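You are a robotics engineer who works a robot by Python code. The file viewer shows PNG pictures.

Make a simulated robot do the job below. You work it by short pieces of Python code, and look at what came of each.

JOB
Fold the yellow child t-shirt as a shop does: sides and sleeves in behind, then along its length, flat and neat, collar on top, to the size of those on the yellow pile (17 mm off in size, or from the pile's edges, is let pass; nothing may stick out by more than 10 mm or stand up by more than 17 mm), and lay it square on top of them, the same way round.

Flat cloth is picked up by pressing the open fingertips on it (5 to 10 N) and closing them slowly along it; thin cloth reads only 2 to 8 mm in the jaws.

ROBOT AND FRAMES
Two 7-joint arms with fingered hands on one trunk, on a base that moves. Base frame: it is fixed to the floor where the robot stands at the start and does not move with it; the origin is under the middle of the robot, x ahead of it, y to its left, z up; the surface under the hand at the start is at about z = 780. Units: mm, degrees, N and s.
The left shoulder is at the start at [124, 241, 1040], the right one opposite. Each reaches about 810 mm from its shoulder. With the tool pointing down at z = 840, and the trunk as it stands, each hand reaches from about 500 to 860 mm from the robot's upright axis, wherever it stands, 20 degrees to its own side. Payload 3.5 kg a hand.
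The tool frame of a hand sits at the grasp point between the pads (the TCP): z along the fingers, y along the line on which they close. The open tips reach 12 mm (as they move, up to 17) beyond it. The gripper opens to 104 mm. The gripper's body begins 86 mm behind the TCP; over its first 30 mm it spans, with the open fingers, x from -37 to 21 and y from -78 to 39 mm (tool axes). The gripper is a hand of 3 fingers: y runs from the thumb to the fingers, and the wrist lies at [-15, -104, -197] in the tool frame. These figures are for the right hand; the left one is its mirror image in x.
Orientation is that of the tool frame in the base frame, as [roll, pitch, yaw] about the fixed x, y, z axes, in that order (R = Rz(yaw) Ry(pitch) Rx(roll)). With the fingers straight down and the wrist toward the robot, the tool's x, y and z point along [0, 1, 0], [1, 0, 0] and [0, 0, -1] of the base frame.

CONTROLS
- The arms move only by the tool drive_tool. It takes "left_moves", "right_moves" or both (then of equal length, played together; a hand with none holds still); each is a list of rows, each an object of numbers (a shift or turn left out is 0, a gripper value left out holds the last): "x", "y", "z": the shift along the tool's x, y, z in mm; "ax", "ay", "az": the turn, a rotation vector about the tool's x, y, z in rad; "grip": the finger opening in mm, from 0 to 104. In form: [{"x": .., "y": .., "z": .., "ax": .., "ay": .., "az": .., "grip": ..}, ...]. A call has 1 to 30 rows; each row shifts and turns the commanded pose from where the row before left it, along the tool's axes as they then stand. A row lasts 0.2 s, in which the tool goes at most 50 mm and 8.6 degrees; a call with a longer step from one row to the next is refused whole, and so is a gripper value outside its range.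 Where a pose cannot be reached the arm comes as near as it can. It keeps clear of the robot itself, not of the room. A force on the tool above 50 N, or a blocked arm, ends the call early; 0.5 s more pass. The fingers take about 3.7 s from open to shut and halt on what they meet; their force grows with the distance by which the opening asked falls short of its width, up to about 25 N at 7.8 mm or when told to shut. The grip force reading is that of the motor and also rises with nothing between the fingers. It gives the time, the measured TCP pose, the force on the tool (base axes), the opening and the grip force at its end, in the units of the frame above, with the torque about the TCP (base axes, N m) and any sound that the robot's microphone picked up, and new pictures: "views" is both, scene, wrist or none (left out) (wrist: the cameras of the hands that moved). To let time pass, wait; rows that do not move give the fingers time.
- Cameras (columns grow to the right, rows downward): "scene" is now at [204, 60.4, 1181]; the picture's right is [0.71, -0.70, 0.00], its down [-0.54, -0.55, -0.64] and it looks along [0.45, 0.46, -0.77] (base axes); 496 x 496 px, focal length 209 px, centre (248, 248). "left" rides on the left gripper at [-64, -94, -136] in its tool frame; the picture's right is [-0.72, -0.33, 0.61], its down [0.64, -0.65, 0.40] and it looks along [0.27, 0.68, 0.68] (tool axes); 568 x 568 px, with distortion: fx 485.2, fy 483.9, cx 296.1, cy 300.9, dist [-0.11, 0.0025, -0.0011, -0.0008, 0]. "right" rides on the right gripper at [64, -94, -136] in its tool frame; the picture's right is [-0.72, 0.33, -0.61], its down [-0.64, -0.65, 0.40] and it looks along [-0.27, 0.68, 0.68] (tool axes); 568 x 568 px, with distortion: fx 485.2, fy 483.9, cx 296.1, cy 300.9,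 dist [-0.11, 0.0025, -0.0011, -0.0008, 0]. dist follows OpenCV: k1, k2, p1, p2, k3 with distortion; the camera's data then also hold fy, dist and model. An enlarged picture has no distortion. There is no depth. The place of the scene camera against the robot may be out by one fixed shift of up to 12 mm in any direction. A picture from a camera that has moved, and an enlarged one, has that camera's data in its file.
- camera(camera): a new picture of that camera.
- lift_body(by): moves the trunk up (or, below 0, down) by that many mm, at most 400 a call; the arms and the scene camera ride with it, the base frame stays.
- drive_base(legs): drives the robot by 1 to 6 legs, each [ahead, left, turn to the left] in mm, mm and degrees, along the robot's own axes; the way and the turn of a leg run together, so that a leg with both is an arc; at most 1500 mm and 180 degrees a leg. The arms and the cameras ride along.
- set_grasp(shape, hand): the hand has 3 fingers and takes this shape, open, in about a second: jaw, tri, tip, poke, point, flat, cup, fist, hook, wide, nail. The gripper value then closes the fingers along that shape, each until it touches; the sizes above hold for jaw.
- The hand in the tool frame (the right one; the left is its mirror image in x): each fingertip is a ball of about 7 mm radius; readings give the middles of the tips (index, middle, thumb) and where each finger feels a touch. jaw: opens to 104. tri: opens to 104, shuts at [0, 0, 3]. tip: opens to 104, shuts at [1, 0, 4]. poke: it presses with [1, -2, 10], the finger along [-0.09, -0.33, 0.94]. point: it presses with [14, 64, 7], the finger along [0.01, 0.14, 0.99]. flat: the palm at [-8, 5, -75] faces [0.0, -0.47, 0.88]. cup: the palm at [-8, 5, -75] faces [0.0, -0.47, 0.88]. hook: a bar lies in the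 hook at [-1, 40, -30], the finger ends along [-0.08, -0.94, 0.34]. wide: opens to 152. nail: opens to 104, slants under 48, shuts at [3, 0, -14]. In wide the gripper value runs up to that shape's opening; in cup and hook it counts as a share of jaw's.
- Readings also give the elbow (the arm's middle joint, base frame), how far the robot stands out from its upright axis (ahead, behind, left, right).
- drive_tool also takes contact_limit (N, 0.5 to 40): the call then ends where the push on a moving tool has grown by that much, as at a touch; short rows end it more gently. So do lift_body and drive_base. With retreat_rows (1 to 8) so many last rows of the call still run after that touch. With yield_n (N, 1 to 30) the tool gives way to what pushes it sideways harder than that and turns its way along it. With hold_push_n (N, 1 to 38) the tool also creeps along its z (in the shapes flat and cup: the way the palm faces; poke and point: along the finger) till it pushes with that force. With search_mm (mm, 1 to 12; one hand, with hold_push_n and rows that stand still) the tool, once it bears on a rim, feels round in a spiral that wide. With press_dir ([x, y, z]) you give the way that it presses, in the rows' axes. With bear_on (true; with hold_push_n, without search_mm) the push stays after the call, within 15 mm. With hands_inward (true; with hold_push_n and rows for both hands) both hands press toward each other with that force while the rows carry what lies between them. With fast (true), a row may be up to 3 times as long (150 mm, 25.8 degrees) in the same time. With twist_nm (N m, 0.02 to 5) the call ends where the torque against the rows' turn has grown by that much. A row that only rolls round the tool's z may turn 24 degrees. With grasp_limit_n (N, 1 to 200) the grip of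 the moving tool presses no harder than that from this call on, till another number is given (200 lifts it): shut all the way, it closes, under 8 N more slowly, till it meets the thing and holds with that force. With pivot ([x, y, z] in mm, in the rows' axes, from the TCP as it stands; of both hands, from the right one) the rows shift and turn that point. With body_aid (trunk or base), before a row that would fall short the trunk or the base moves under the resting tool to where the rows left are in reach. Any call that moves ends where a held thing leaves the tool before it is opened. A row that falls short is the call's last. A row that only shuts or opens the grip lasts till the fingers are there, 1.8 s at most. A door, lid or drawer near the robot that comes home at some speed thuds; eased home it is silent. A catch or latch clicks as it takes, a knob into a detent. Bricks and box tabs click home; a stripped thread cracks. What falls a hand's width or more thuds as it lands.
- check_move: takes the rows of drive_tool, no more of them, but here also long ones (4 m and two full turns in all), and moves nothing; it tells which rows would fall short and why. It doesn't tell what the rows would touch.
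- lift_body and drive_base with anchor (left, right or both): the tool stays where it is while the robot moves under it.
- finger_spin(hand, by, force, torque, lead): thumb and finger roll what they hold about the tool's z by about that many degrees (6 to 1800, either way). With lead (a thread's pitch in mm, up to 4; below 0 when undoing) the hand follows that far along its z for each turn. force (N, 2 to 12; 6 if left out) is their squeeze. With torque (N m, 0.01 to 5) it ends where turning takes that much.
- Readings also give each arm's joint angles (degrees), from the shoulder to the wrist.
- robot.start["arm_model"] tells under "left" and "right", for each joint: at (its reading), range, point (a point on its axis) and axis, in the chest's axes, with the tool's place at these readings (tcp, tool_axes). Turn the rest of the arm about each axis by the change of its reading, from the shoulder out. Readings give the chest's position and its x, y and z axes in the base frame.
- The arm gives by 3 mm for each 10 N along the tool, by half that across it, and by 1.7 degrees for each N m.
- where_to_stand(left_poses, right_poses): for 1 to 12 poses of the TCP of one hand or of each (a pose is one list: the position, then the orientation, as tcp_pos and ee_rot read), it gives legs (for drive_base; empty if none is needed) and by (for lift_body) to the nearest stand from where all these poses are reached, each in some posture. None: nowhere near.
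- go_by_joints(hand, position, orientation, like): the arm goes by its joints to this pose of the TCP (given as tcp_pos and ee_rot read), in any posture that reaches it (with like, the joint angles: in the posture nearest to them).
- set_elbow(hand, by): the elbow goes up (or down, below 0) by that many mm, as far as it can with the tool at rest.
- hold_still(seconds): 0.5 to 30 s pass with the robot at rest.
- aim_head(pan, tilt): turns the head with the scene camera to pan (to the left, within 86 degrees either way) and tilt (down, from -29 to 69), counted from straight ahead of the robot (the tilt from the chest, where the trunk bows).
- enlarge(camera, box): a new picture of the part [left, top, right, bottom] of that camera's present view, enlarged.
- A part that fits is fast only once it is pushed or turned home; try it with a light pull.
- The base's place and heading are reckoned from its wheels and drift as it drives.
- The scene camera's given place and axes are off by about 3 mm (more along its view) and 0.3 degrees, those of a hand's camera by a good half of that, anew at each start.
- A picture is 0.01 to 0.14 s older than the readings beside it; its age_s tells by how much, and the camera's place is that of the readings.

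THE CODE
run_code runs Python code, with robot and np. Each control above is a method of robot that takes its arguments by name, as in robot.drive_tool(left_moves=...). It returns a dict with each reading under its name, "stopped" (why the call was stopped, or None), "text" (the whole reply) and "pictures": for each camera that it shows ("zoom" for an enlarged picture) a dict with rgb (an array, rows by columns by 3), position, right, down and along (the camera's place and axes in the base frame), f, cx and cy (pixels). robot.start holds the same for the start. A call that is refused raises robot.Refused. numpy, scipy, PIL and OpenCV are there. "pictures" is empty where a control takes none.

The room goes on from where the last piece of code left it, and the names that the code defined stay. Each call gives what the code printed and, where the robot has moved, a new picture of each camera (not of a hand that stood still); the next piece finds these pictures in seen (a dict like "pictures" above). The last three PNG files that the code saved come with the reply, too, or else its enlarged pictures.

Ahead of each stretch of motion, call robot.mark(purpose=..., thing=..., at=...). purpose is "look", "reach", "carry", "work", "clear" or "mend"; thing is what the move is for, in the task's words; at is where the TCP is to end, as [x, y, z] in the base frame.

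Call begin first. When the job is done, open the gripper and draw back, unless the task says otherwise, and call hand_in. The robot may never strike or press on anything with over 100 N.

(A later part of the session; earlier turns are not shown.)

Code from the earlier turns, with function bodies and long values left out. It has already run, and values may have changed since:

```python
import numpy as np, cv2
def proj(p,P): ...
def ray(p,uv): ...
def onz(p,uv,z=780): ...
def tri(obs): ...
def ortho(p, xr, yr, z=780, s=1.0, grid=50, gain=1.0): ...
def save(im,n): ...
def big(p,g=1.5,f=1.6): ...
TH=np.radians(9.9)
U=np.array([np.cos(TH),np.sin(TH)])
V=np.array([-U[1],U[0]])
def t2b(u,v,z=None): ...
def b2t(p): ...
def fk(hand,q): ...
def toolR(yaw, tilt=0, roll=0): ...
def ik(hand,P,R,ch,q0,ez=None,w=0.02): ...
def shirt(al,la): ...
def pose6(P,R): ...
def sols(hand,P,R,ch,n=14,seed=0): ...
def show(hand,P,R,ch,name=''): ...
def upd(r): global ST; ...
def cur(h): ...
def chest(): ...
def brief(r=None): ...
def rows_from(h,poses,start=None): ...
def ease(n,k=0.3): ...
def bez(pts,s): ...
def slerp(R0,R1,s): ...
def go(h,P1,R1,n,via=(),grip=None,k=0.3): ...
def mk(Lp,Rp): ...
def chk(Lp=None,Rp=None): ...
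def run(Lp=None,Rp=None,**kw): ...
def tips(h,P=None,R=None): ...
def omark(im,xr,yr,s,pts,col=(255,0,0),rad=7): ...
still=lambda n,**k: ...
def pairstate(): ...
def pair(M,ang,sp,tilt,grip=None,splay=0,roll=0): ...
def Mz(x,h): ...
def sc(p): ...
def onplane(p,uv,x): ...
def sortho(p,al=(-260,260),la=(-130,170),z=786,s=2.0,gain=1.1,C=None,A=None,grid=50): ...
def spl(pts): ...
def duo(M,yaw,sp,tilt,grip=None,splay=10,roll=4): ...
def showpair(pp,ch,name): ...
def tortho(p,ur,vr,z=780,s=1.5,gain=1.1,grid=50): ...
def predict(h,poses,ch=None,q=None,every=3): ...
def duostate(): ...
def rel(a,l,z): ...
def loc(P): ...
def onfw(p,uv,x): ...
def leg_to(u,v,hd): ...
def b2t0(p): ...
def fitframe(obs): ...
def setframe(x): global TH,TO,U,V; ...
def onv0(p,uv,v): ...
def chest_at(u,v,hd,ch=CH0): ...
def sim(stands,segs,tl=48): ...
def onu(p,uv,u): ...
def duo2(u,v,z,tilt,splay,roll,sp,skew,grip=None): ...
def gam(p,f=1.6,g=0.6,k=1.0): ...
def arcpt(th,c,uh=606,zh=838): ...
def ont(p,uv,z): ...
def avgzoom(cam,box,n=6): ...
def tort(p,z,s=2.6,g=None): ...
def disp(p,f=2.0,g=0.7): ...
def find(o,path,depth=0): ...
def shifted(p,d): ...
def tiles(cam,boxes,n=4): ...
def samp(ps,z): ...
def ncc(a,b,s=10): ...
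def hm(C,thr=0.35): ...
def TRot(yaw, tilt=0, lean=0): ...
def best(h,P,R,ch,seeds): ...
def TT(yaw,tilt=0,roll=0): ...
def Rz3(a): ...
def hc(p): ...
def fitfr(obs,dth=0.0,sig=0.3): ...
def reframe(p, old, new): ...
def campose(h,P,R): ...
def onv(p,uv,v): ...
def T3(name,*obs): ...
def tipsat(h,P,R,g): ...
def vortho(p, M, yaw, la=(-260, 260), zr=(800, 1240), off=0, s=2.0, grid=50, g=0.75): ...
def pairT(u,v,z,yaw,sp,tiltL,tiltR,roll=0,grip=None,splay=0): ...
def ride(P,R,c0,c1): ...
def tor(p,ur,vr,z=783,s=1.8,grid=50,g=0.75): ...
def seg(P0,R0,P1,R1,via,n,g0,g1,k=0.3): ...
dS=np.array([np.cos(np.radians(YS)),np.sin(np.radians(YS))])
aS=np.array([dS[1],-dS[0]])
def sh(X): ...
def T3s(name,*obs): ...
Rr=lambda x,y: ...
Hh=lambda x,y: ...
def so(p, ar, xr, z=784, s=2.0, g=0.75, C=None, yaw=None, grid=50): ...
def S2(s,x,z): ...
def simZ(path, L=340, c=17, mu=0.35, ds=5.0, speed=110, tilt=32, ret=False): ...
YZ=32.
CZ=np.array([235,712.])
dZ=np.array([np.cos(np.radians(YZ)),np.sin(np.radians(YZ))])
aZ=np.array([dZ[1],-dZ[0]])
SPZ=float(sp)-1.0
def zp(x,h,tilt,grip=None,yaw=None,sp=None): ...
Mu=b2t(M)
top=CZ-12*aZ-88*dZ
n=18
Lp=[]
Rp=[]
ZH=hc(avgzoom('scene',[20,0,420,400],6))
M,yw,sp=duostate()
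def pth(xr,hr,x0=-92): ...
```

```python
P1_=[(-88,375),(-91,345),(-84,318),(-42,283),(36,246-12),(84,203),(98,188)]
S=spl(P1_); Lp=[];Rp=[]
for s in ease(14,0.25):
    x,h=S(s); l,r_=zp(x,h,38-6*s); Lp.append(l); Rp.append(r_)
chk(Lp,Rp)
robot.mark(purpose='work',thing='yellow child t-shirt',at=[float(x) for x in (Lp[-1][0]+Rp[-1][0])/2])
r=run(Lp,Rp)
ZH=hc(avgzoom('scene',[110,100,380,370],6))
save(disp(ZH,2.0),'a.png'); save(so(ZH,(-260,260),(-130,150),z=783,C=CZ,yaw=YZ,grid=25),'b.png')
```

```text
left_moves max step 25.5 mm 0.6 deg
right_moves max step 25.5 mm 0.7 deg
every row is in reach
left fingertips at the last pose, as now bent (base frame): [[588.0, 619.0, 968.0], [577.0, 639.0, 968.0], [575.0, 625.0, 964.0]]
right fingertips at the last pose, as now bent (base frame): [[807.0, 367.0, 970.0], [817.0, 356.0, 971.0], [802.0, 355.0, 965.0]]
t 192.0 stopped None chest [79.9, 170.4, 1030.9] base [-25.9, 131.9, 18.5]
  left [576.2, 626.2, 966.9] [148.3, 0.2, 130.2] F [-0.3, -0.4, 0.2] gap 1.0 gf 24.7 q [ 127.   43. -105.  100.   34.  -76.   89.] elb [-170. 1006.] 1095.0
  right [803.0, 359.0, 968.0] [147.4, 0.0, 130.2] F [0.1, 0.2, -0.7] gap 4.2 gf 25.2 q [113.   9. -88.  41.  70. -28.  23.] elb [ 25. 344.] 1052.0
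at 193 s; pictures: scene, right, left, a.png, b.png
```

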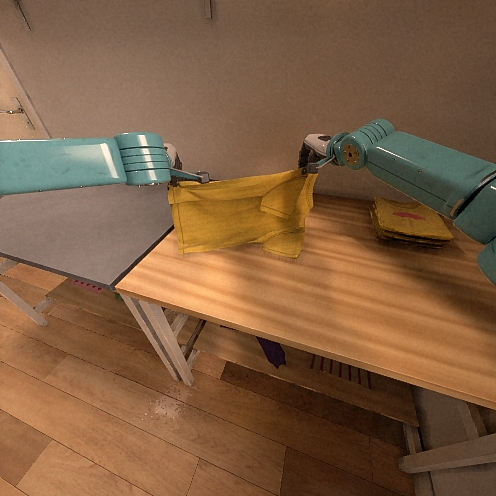

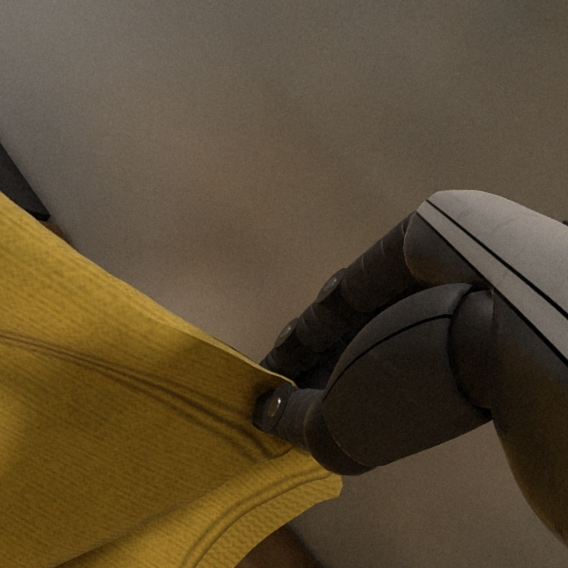

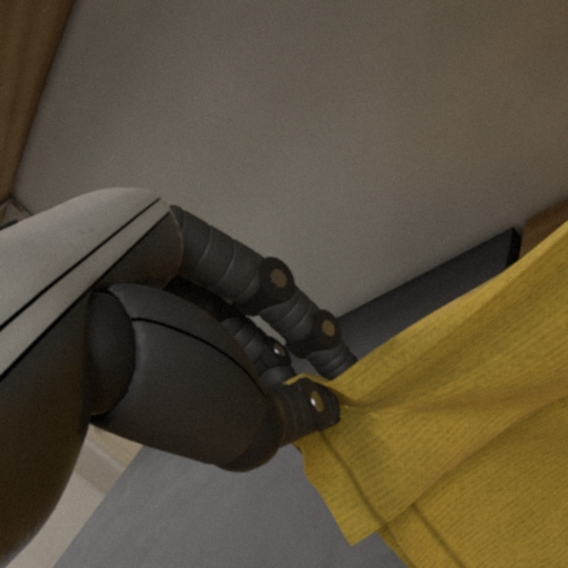

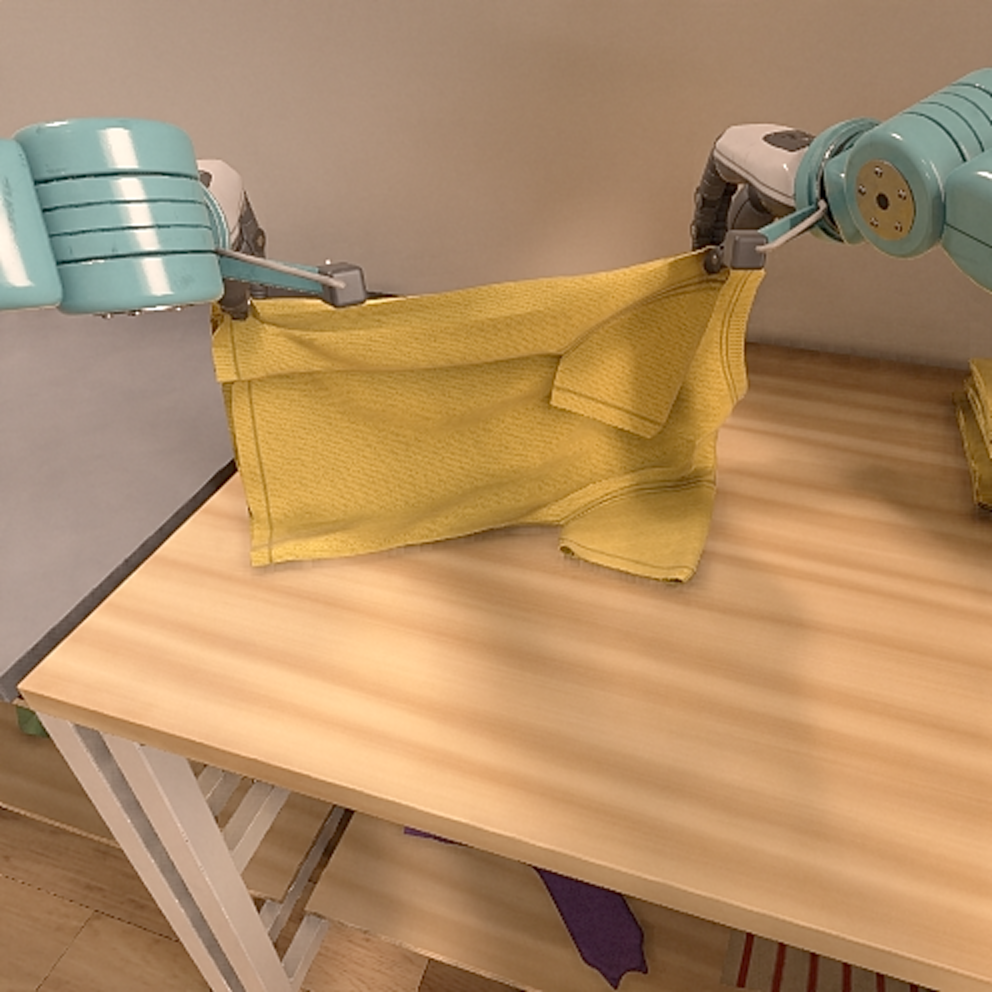

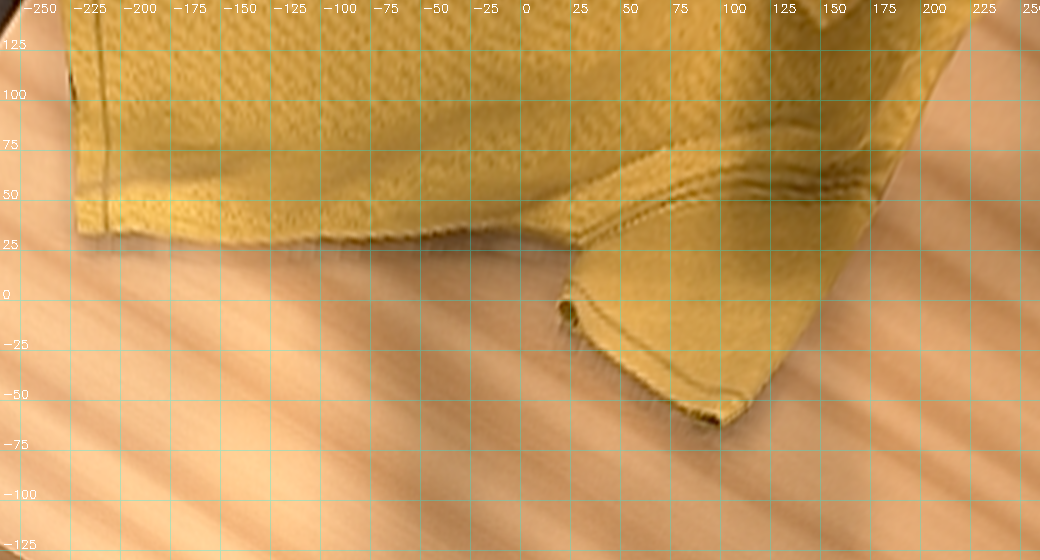

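```python
P2_=[(98,188),(94,173),(82,158),(64,138),(45,116),(18,87),(-11,55),(-37,23)]
S=spl(P2_); Lp=[];Rp=[]
for s in ease(18,0.25):
    x,h=S(s); l,r_=zp(x,h,32+3*s); Lp.append(l); Rp.append(r_)
chk(Lp,Rp)
robot.mark(purpose='work',thing='yellow child t-shirt',at=[float(x) for x in (Lp[-1][0]+Rp[-1][0])/2])
r=run(Lp,Rp)
ZH=hc(avgzoom('scene',[140,130,360,350],6)); FL_=avgzoom('left',[0,0,568,568],3); FR_=avgzoom('right',[0,0,568,568],3)
save(disp(ZH,2.0),'a.png'); save(so(ZH,(-260,260),(-130,170),z=790,C=CZ,yaw=YZ,grid=25),'b.png')
```

```text
left_moves max step 14.5 mm 0.4 deg
right_moves max step 14.5 mm 0.6 deg
every row is in reach
left fingertips at the last pose, as now bent (base frame): [[484.0, 532.0, 804.0], [473.0, 553.0, 805.0], [471.0, 539.0, 800.0]]
right fingertips at the last pose, as now bent (base frame): [[701.0, 280.0, 806.0], [712.0, 269.0, 807.0], [696.0, 267.0, 801.0]]
t 196.6 stopped None chest [79.3, 170.3, 1031.6] base [-25.9, 131.9, 18.5]
  left [472.1, 539.4, 803.4] [145.3, 0.1, 130.2] F [-0.2, -0.1, 1.4] gap 1.0 gf 24.7 q [ 109.   41. -117.  126.    8. -100.  117.] elb [-155. 1003.] 1015.0
  right [697.4, 271.5, 804.3] [145.4, 0.4, 130.3] F [0.1, 0.3, 0.0] gap 4.2 gf 24.6 q [ 87.  37. -83.  93.   9. -36.  71.] elb [ -9. 194.] 938.0
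at 197 s; pictures: scene, right, left, a.png, b.png
```

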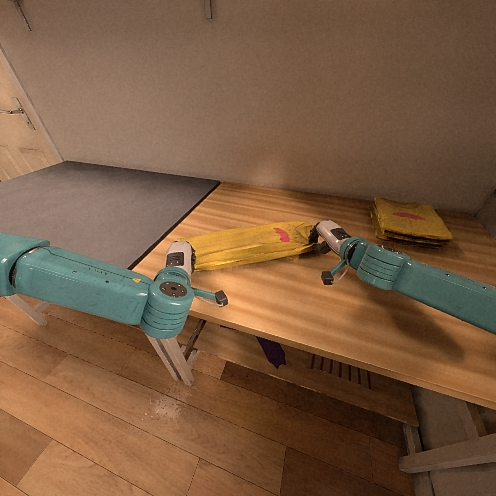

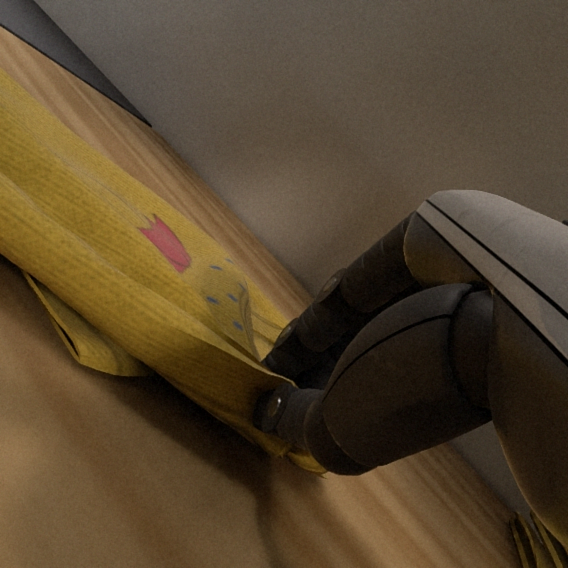

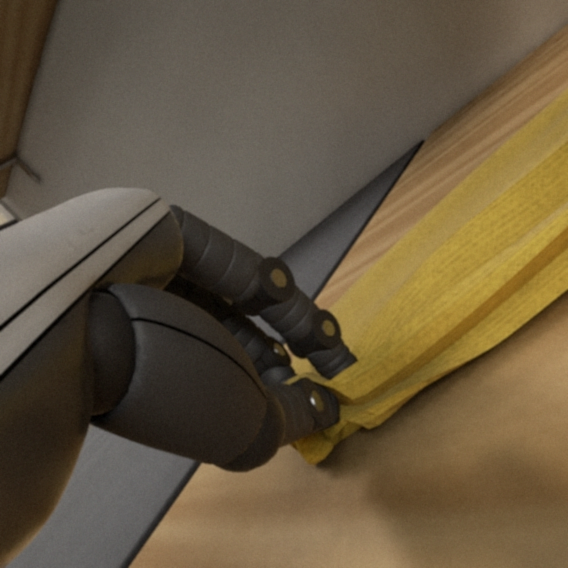

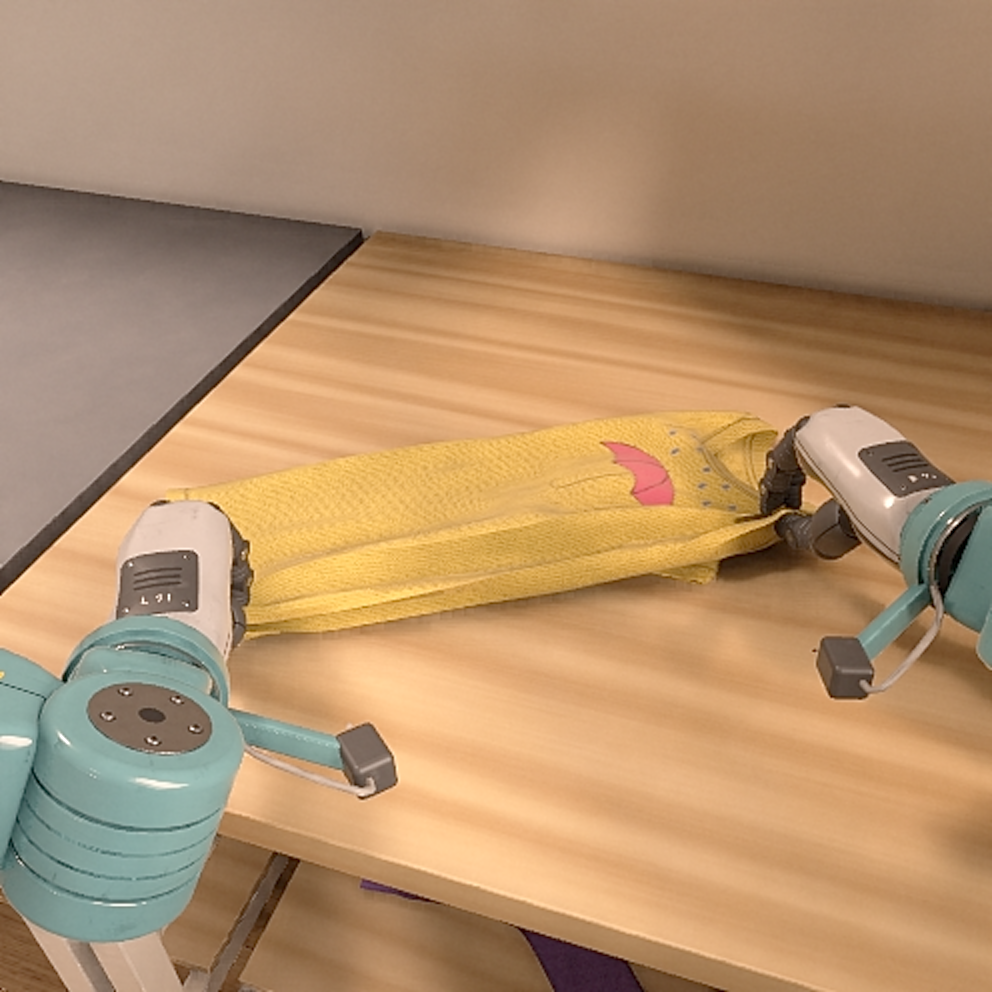

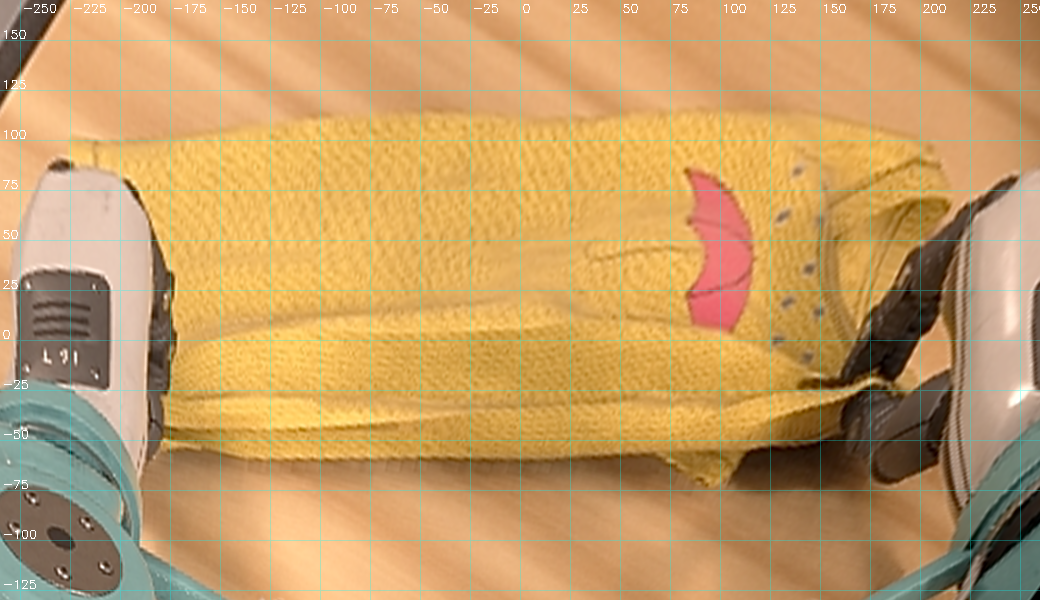

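```python
ZR=avgzoom('right',[0,150,340,490],6); ZL=avgzoom('left',[268,130,568,430],6); ZH2=hc(avgzoom('scene',[250,200,340,290],8))
save(np.hstack([disp(ZL,1.6),disp(ZR,1.6)]),'a.png'); save(disp(ZH2,2.0),'b.png')
def zh(X): q=b2t(X)-CZ; return np.array([q@aZ,q@dZ,X[2]])
for h in('left','right'): print(h,zh(cur(h)[0]).round(1),[zh(t).round() for t in tips(h)])
```

```text
left [-187.1  -37.2  803.4] [array([-174.,  -33.,  804.]), array([-197.,  -28.,  805.]), array([-187.,  -38.,  801.])]
right [162.9 -38.  804.3] [array([158., -29., 806.]), array([174., -29., 807.]), array([164., -41., 801.])]
at 197 s; pictures: a.png, b.png
```

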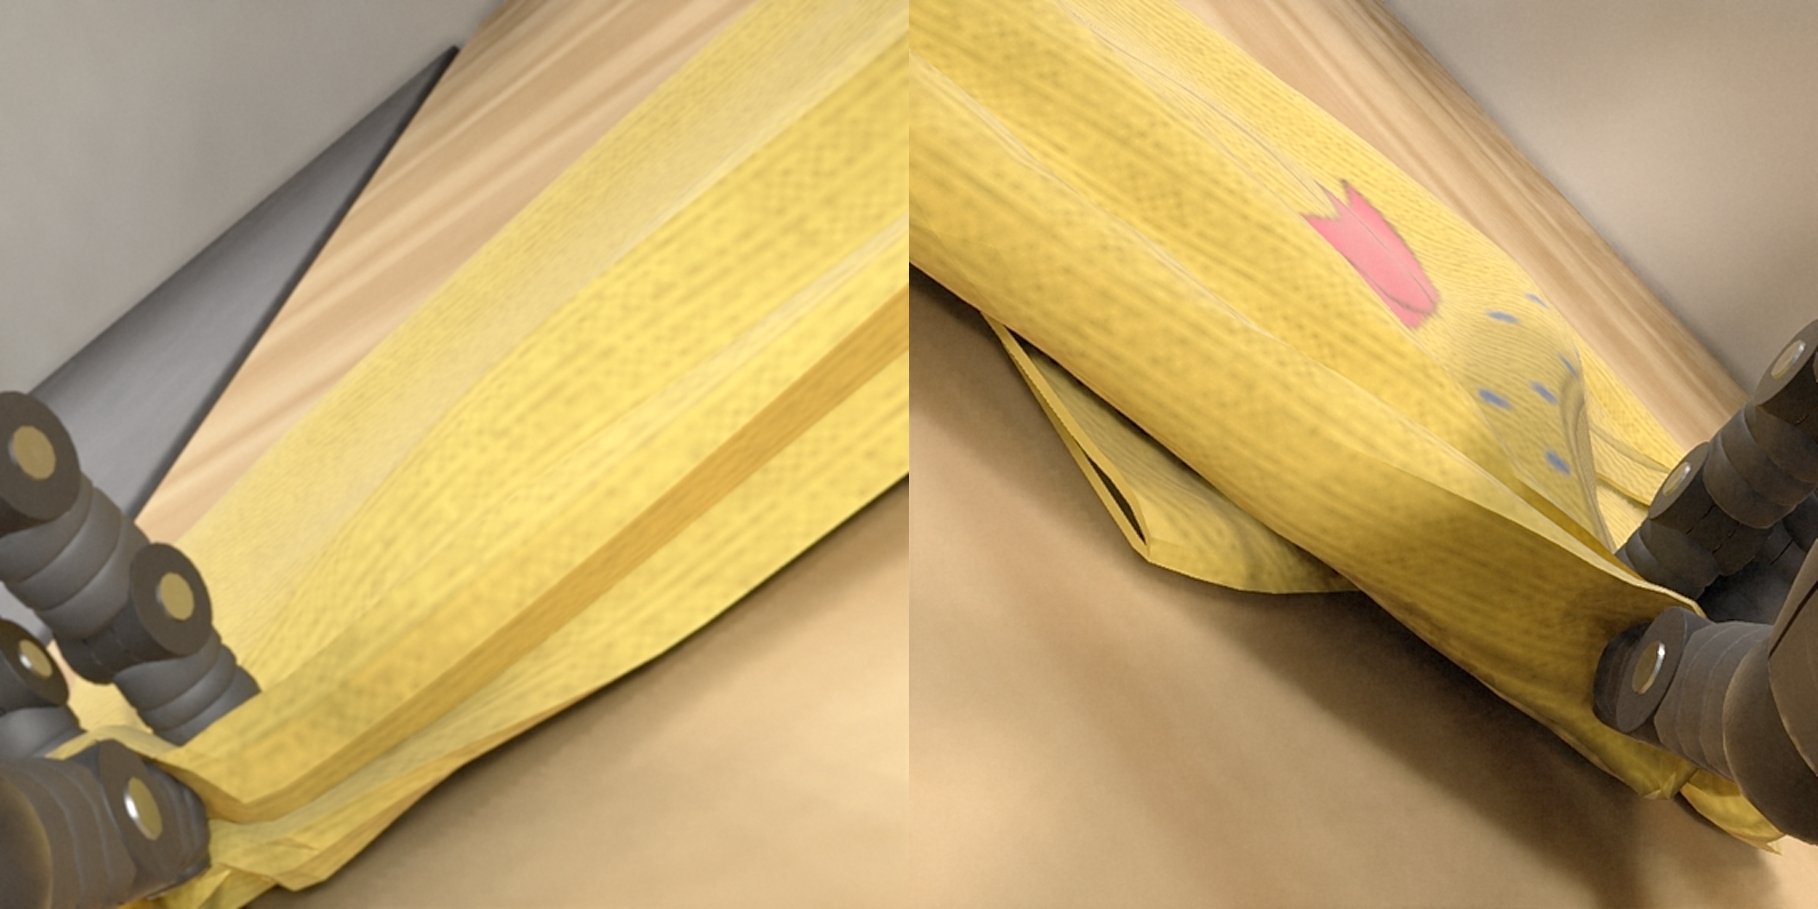

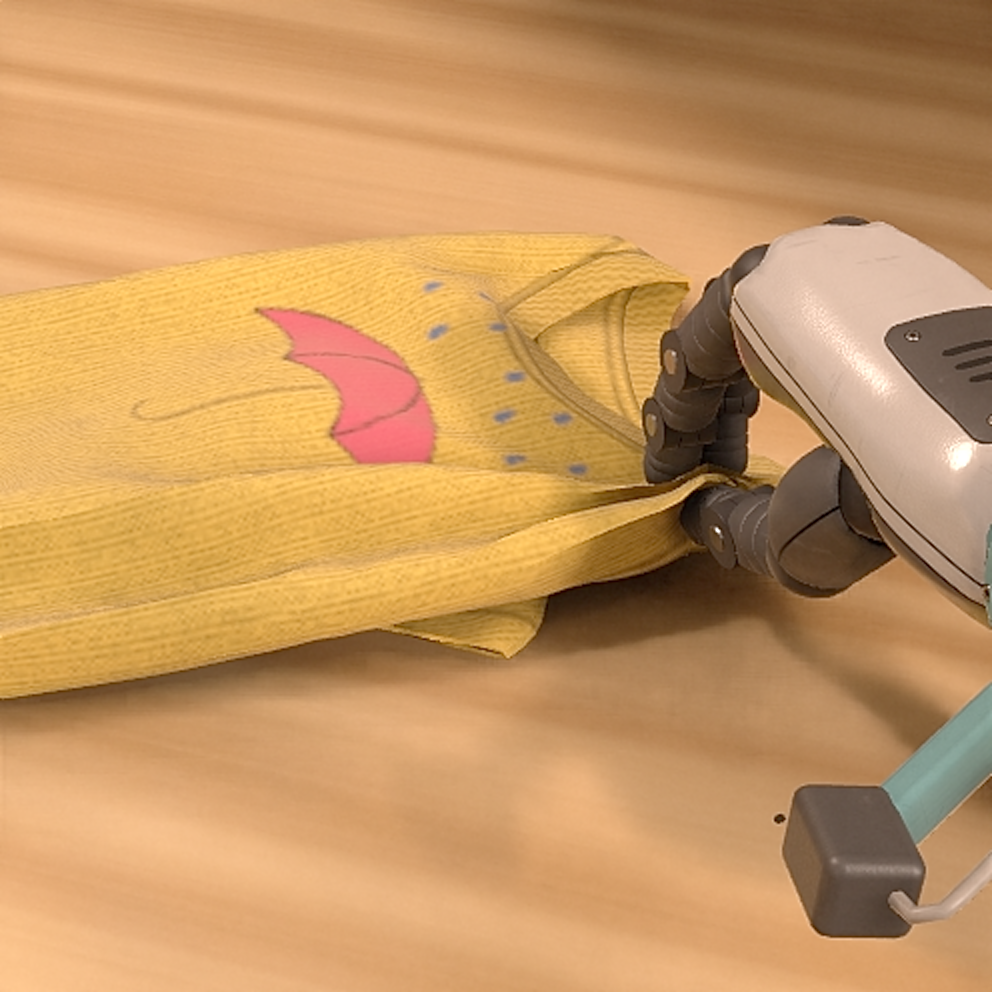

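```python
def T3z(name,*obs):
    X,res_=tri([(p,np.array(uv)/s) for p,uv,s in obs]); print(name,'s,x,z',zh(X).round(1),np.round(res_,1)); return X
# head offset refined by the earlier flat-table comparison (+5 along heading, +2.5 to the right)
cor=np.r_[(5*dS+2.5*aS)@np.array([U,V]),0]; ZH3=shifted(ZH2,cor)
Rr=lambda x,y:(ZR,(x-909,y),1.6); Hh=lambda x,y:(ZH3,(x,y),2.0)
T3z('umbL',Rr(1342,178),Hh(254,310)); T3z('ribL',Rr(1320,183),Hh(285,357)); T3z('umb top',Rr(1438,298),Hh(420,388))
T3z('dropA',Rr(1533,298),Hh(432,287)); T3z('dropB',Rr(1501,316),Hh(436,331)); T3z('dropC',Rr(1495,399),Hh(503,415)); T3z('dropD',Rr(1557,462),Hh(562,418)); T3z('dropE',Rr(1545,393),Hh(515,377))
T3z('sleeve tip',Rr(1147,558),Hh(508,656))
print('thumb',(proj(ZH3,tips('right')[2])*2).round(),(proj(ZH2,tips('right')[2])*2).round())
# silhouettes of far edge and ruck: intersect head ray and right-camera ray in the cross-section plane
def cross(pA,ptsA,sA,pB,ptsB,sB,slist):
    out=[]
    for s in slist:
        ls=[]
        for p,pts,sc_ in((pA,ptsA,sA),(pB,ptsB,sB)):
            Q=[]
            for z in(785,815):
                W=np.array([zh(onz(p,np.array(uv)/sc_,z)) for uv in pts]); o=np.argsort(W[:,0]); Q.append((np.interp(s,W[o,0],W[o,1]),z))
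            ls.append(Q)
        (a0,_),(a1,_)=ls[0]; (b0,_),(b1,_)=ls[1]; t=(b0-a0)/((a1-a0)-(b1-b0)); out.append((s,round(a0+t*(a1-a0),1),round(785+30*t,1)))
    return out
print('far',cross(ZH3,[(0,295),(150,272),(330,244),(480,232),(610,235)],2.0,ZR,[(1165-909,0),(1300-909,103),(1430-909,205),(1535-909,293),(1620-909,385)],1.6,[40,80,120,150]))
print('ruck',cross(ZH3,[(0,527),(100,508),(260,478),(360,463),(440,463),(560,480)],2.0,ZR,[(1085-909,40),(1200-909,128),(1300-909,213),(1410-909,328),(1470-909,410)],1.6,[20,60,100]))
```

```text
umbL s,x,z [ 82.2  79.6 796.7] [0. 0.]
ribL s,x,z [ 81.5  51.  799.9] [0.1 0.1]
umb top s,x,z [110.8  22.4 805.1] [0.8 0.8]
dropA s,x,z [128.5  61.1 809.3] [0.5 0.5]
dropB s,x,z [124.3  45.8 805.2] [0.2 0.2]
dropC s,x,z [129.    8.1 802.4] [0.1 0.1]
dropD s,x,z [143.5   2.3 802.9] [0.2 0.2]
dropE s,x,z [136.6  18.9 806.2] [0. 0.]
sleeve tip s,x,z [102.3 -63.4 783.2] [0. 0.]
thumb [703. 510.] [706. 498.]
far [(40, np.float64(107.4), np.float64(795.4)), (80, np.float64(103.5), np.float64(798.9)), (120, np.float64(99.8), np.float64(801.7)), (150, np.float64(98.6), np.float64(800.6))]
ruck [(20, np.float64(-12.3), np.float64(809.6)), (60, np.float64(-11.2), np.float64(809.8)), (100, np.float64(-19.2), np.float64(811.4))]
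at 197 s; pictures: none, as the robot has not moved
```

```python
P3_=[(-37,23),(-34,40),(-33,50),(-42,42),(-50,31),(-56,22)]
S=spl(P3_); Lp=[];Rp=[]
for s in ease(10,0.25):
    x,h=S(s); l,r_=zp(x,h,35+3*s,sp=SPZ+5*min(1,2*s)); Lp.append(l); Rp.append(r_)
chk(Lp,Rp)
robot.mark(purpose='work',thing='yellow child t-shirt',at=[float(x) for x in (Lp[-1][0]+Rp[-1][0])/2])
r=run(Lp,Rp)
ZH=shifted(hc(avgzoom('scene',[160,150,350,340],6)),cor); ZR=avgzoom('right',[0,150,340,490],4); ZL=avgzoom('left',[268,130,568,430],4)
save(np.hstack([disp(ZL,1.6),disp(ZR,1.6)]),'a.png'); save(so(ZH,(-260,260),(-130,170),z=792,C=CZ,yaw=YZ,grid=25),'b.png'); save(disp(ZH,2.0),'c.png')
```

```text
left_moves max step 9.8 mm 0.4 deg
right_moves max step 9.8 mm 0.7 deg
every row is in reach
left fingertips at the last pose, as now bent (base frame): [[468.0, 522.0, 803.0], [457.0, 542.0, 804.0], [456.0, 528.0, 799.0]]
right fingertips at the last pose, as now bent (base frame): [[689.0, 266.0, 804.0], [699.0, 255.0, 805.0], [684.0, 254.0, 798.0]]
t 199.3 stopped None chest [79.3, 170.3, 1031.8] base [-25.9, 131.9, 18.5]
  left [456.1, 528.8, 801.9] [141.9, 0.0, 130.1] F [-0.3, -0.5, 1.4] gap 1.0 gf 25.1 q [ 106.   40. -119.  129.    3. -107.  119.] elb [-150.  997.] 1006.0
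  right [685.0, 257.9, 801.7] [142.0, -0.1, 130.0] F [0.5, 0.4, 0.0] gap 4.2 gf 25.3 q [ 81.  40. -78.  98.   0. -36.  75.] elb [-24. 177.] 919.0
at 199 s; pictures: scene, right, left, a.png, b.png, c.png
```

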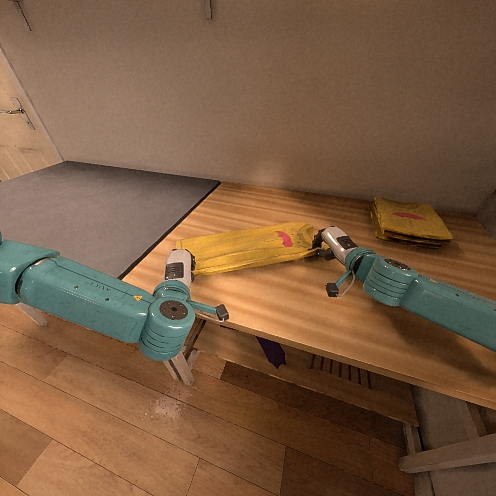

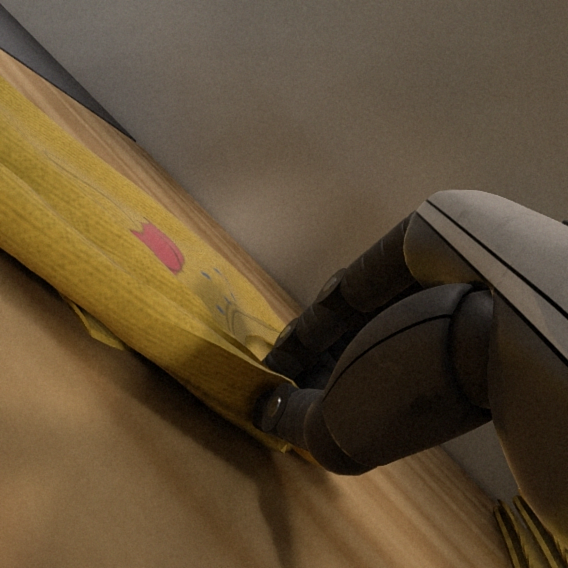

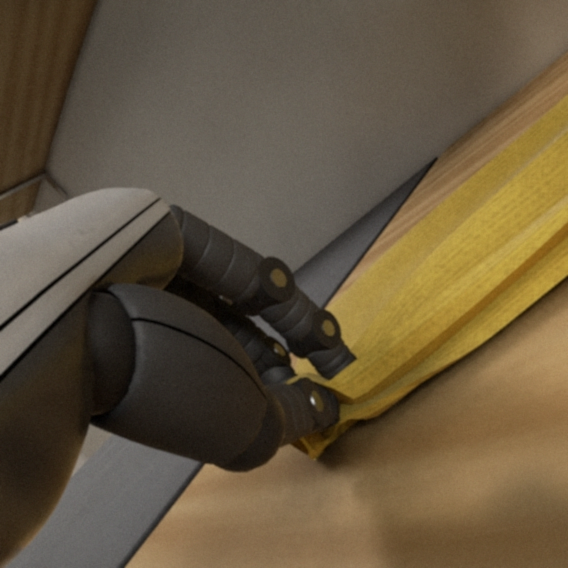

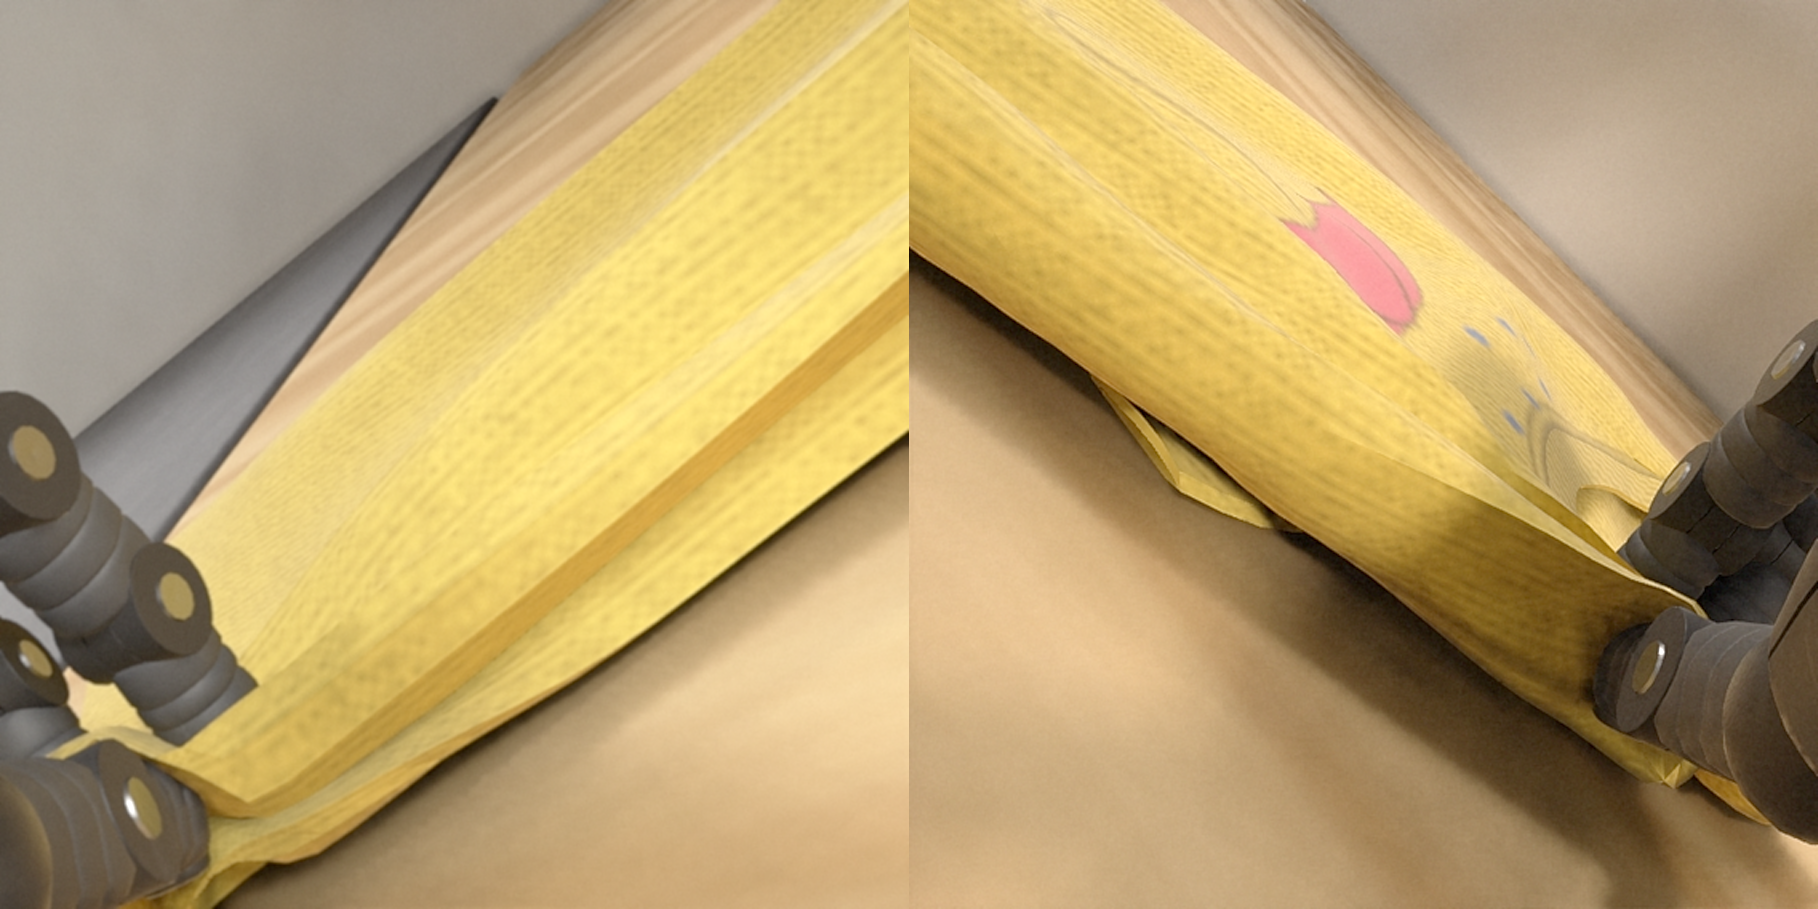

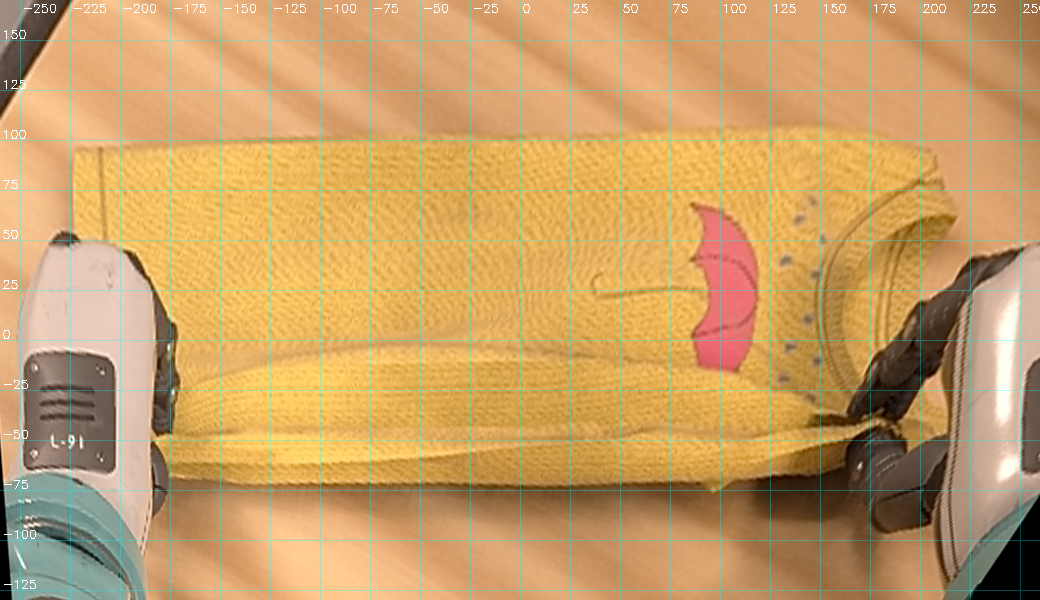

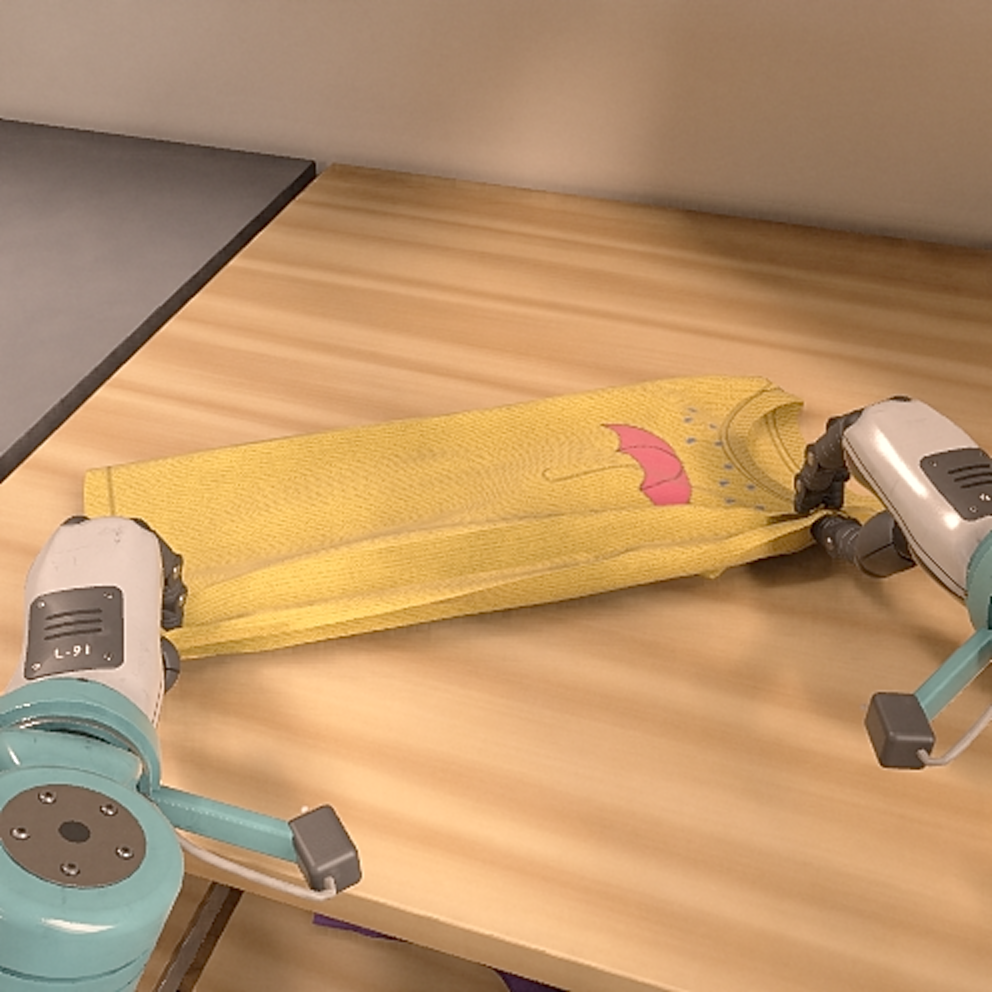

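```python
Lp=[];Rp=[]
for x,h,g in[(-56,23,10),(-56,25,18),(-57,26,26),(-58,26,26),(-64,26,26),(-76,28,28),(-92,33,30),(-106,46,32),(-116,68,34),(-120,95,36),(-119,118,38),(-118,128,40)]:
    l,r_=zp(x,h,38-max(0,h-30)*0.16,grip=g,sp=SPZ+5); Lp.append(l); Rp.append(r_)
chk(Lp,Rp); predict('right',Rp,every=4); predict('left',Lp,every=4)
```

```text
left_moves max step 27.3 mm 4.3 deg
right_moves max step 27.3 mm 4.3 deg
every row is in reach
left fingertips at the last pose, as now bent (base frame): [[421.0, 481.0, 907.0], [410.0, 502.0, 907.0], [408.0, 487.0, 906.0]]
right fingertips at the last pose, as now bent (base frame): [[642.0, 226.0, 908.0], [653.0, 215.0, 909.0], [636.0, 213.0, 905.0]]
  right 3 [ 82.  41. -79.  99.   1. -37.  74.] err 0 elb [-24. 175.] 922
  right 7 [ 84.  49. -79. 112.   7. -43.  72.] err 0 elb [-38. 140.] 941
  right 11 [104.  48. -81. 112.  46. -55.  54.] err 0 elb [-18. 148.] 1016
  left 3 [ 107.   40. -118.  130.    4. -107.  119.] err 0 elb [-150.  998.] 1008
  left 7 [ 122.   31. -130.  139.   21. -113.  135.] err 0 elb [-123.  962.] 1072
  left 11 [ 134.   41. -110.  141.   49. -103.  118.] err 0 elb [-173.  996.] 1125
at 199 s; pictures: scene
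```

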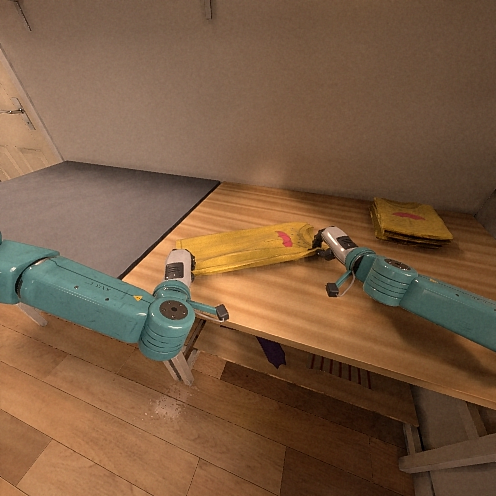

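```python
Lp=[];Rp=[]
for x,h,g in[(-56,23,10),(-56,25,18),(-57,26,26),(-58,26,26),(-64,26,26),(-76,28,28),(-90,33,30),(-100,46,32),(-104,68,34),(-101,95,36),(-96,118,38),(-93,128,40)]:
    l,r_=zp(x,h,38-max(0,h-26)*0.2,grip=g,sp=SPZ+5); Lp.append(l); Rp.append(r_)
robot.mark(purpose='clear',thing='yellow child t-shirt',at=[float(x) for x in (Lp[-1][0]+Rp[-1][0])/2])
r=run(Lp,Rp)
ZH=shifted(hc(avgzoom('scene',[160,150,350,340],6)),cor); FL_=avgzoom('left',[0,0,568,568],4); FR_=avgzoom('right',[0,0,568,568],4)
save(np.hstack([disp(FL_,1.6),disp(FR_,1.6)]),'a.png'); save(so(ZH,(-260,260),(-130,170),z=792,C=CZ,yaw=YZ,grid=25),'b.png'); save(disp(ZH,2.0),'c.png')
```

```text
t 202.1 stopped None chest [79.0, 170.2, 1032.4] base [-25.9, 131.9, 18.5]
  left [428.0, 503.9, 907.7] [162.3, 0.0, 130.3] F [-0.8, 0.0, 0.0] gap 39.6 gf 0.1 q [ 120.   46.  -94.  134.   46. -104.  104.] elb [-175. 1016.] 1071.0
  right [657.2, 234.2, 907.9] [162.4, -0.4, 130.2] F [0.3, 0.1, -0.4] gap 40.0 gf 0.0 q [109.  42. -85. 102.  54. -54.  49.] elb [ -3. 174.] 1035.0
at 202 s; pictures: scene, right, left, a.png, b.png, c.png
```

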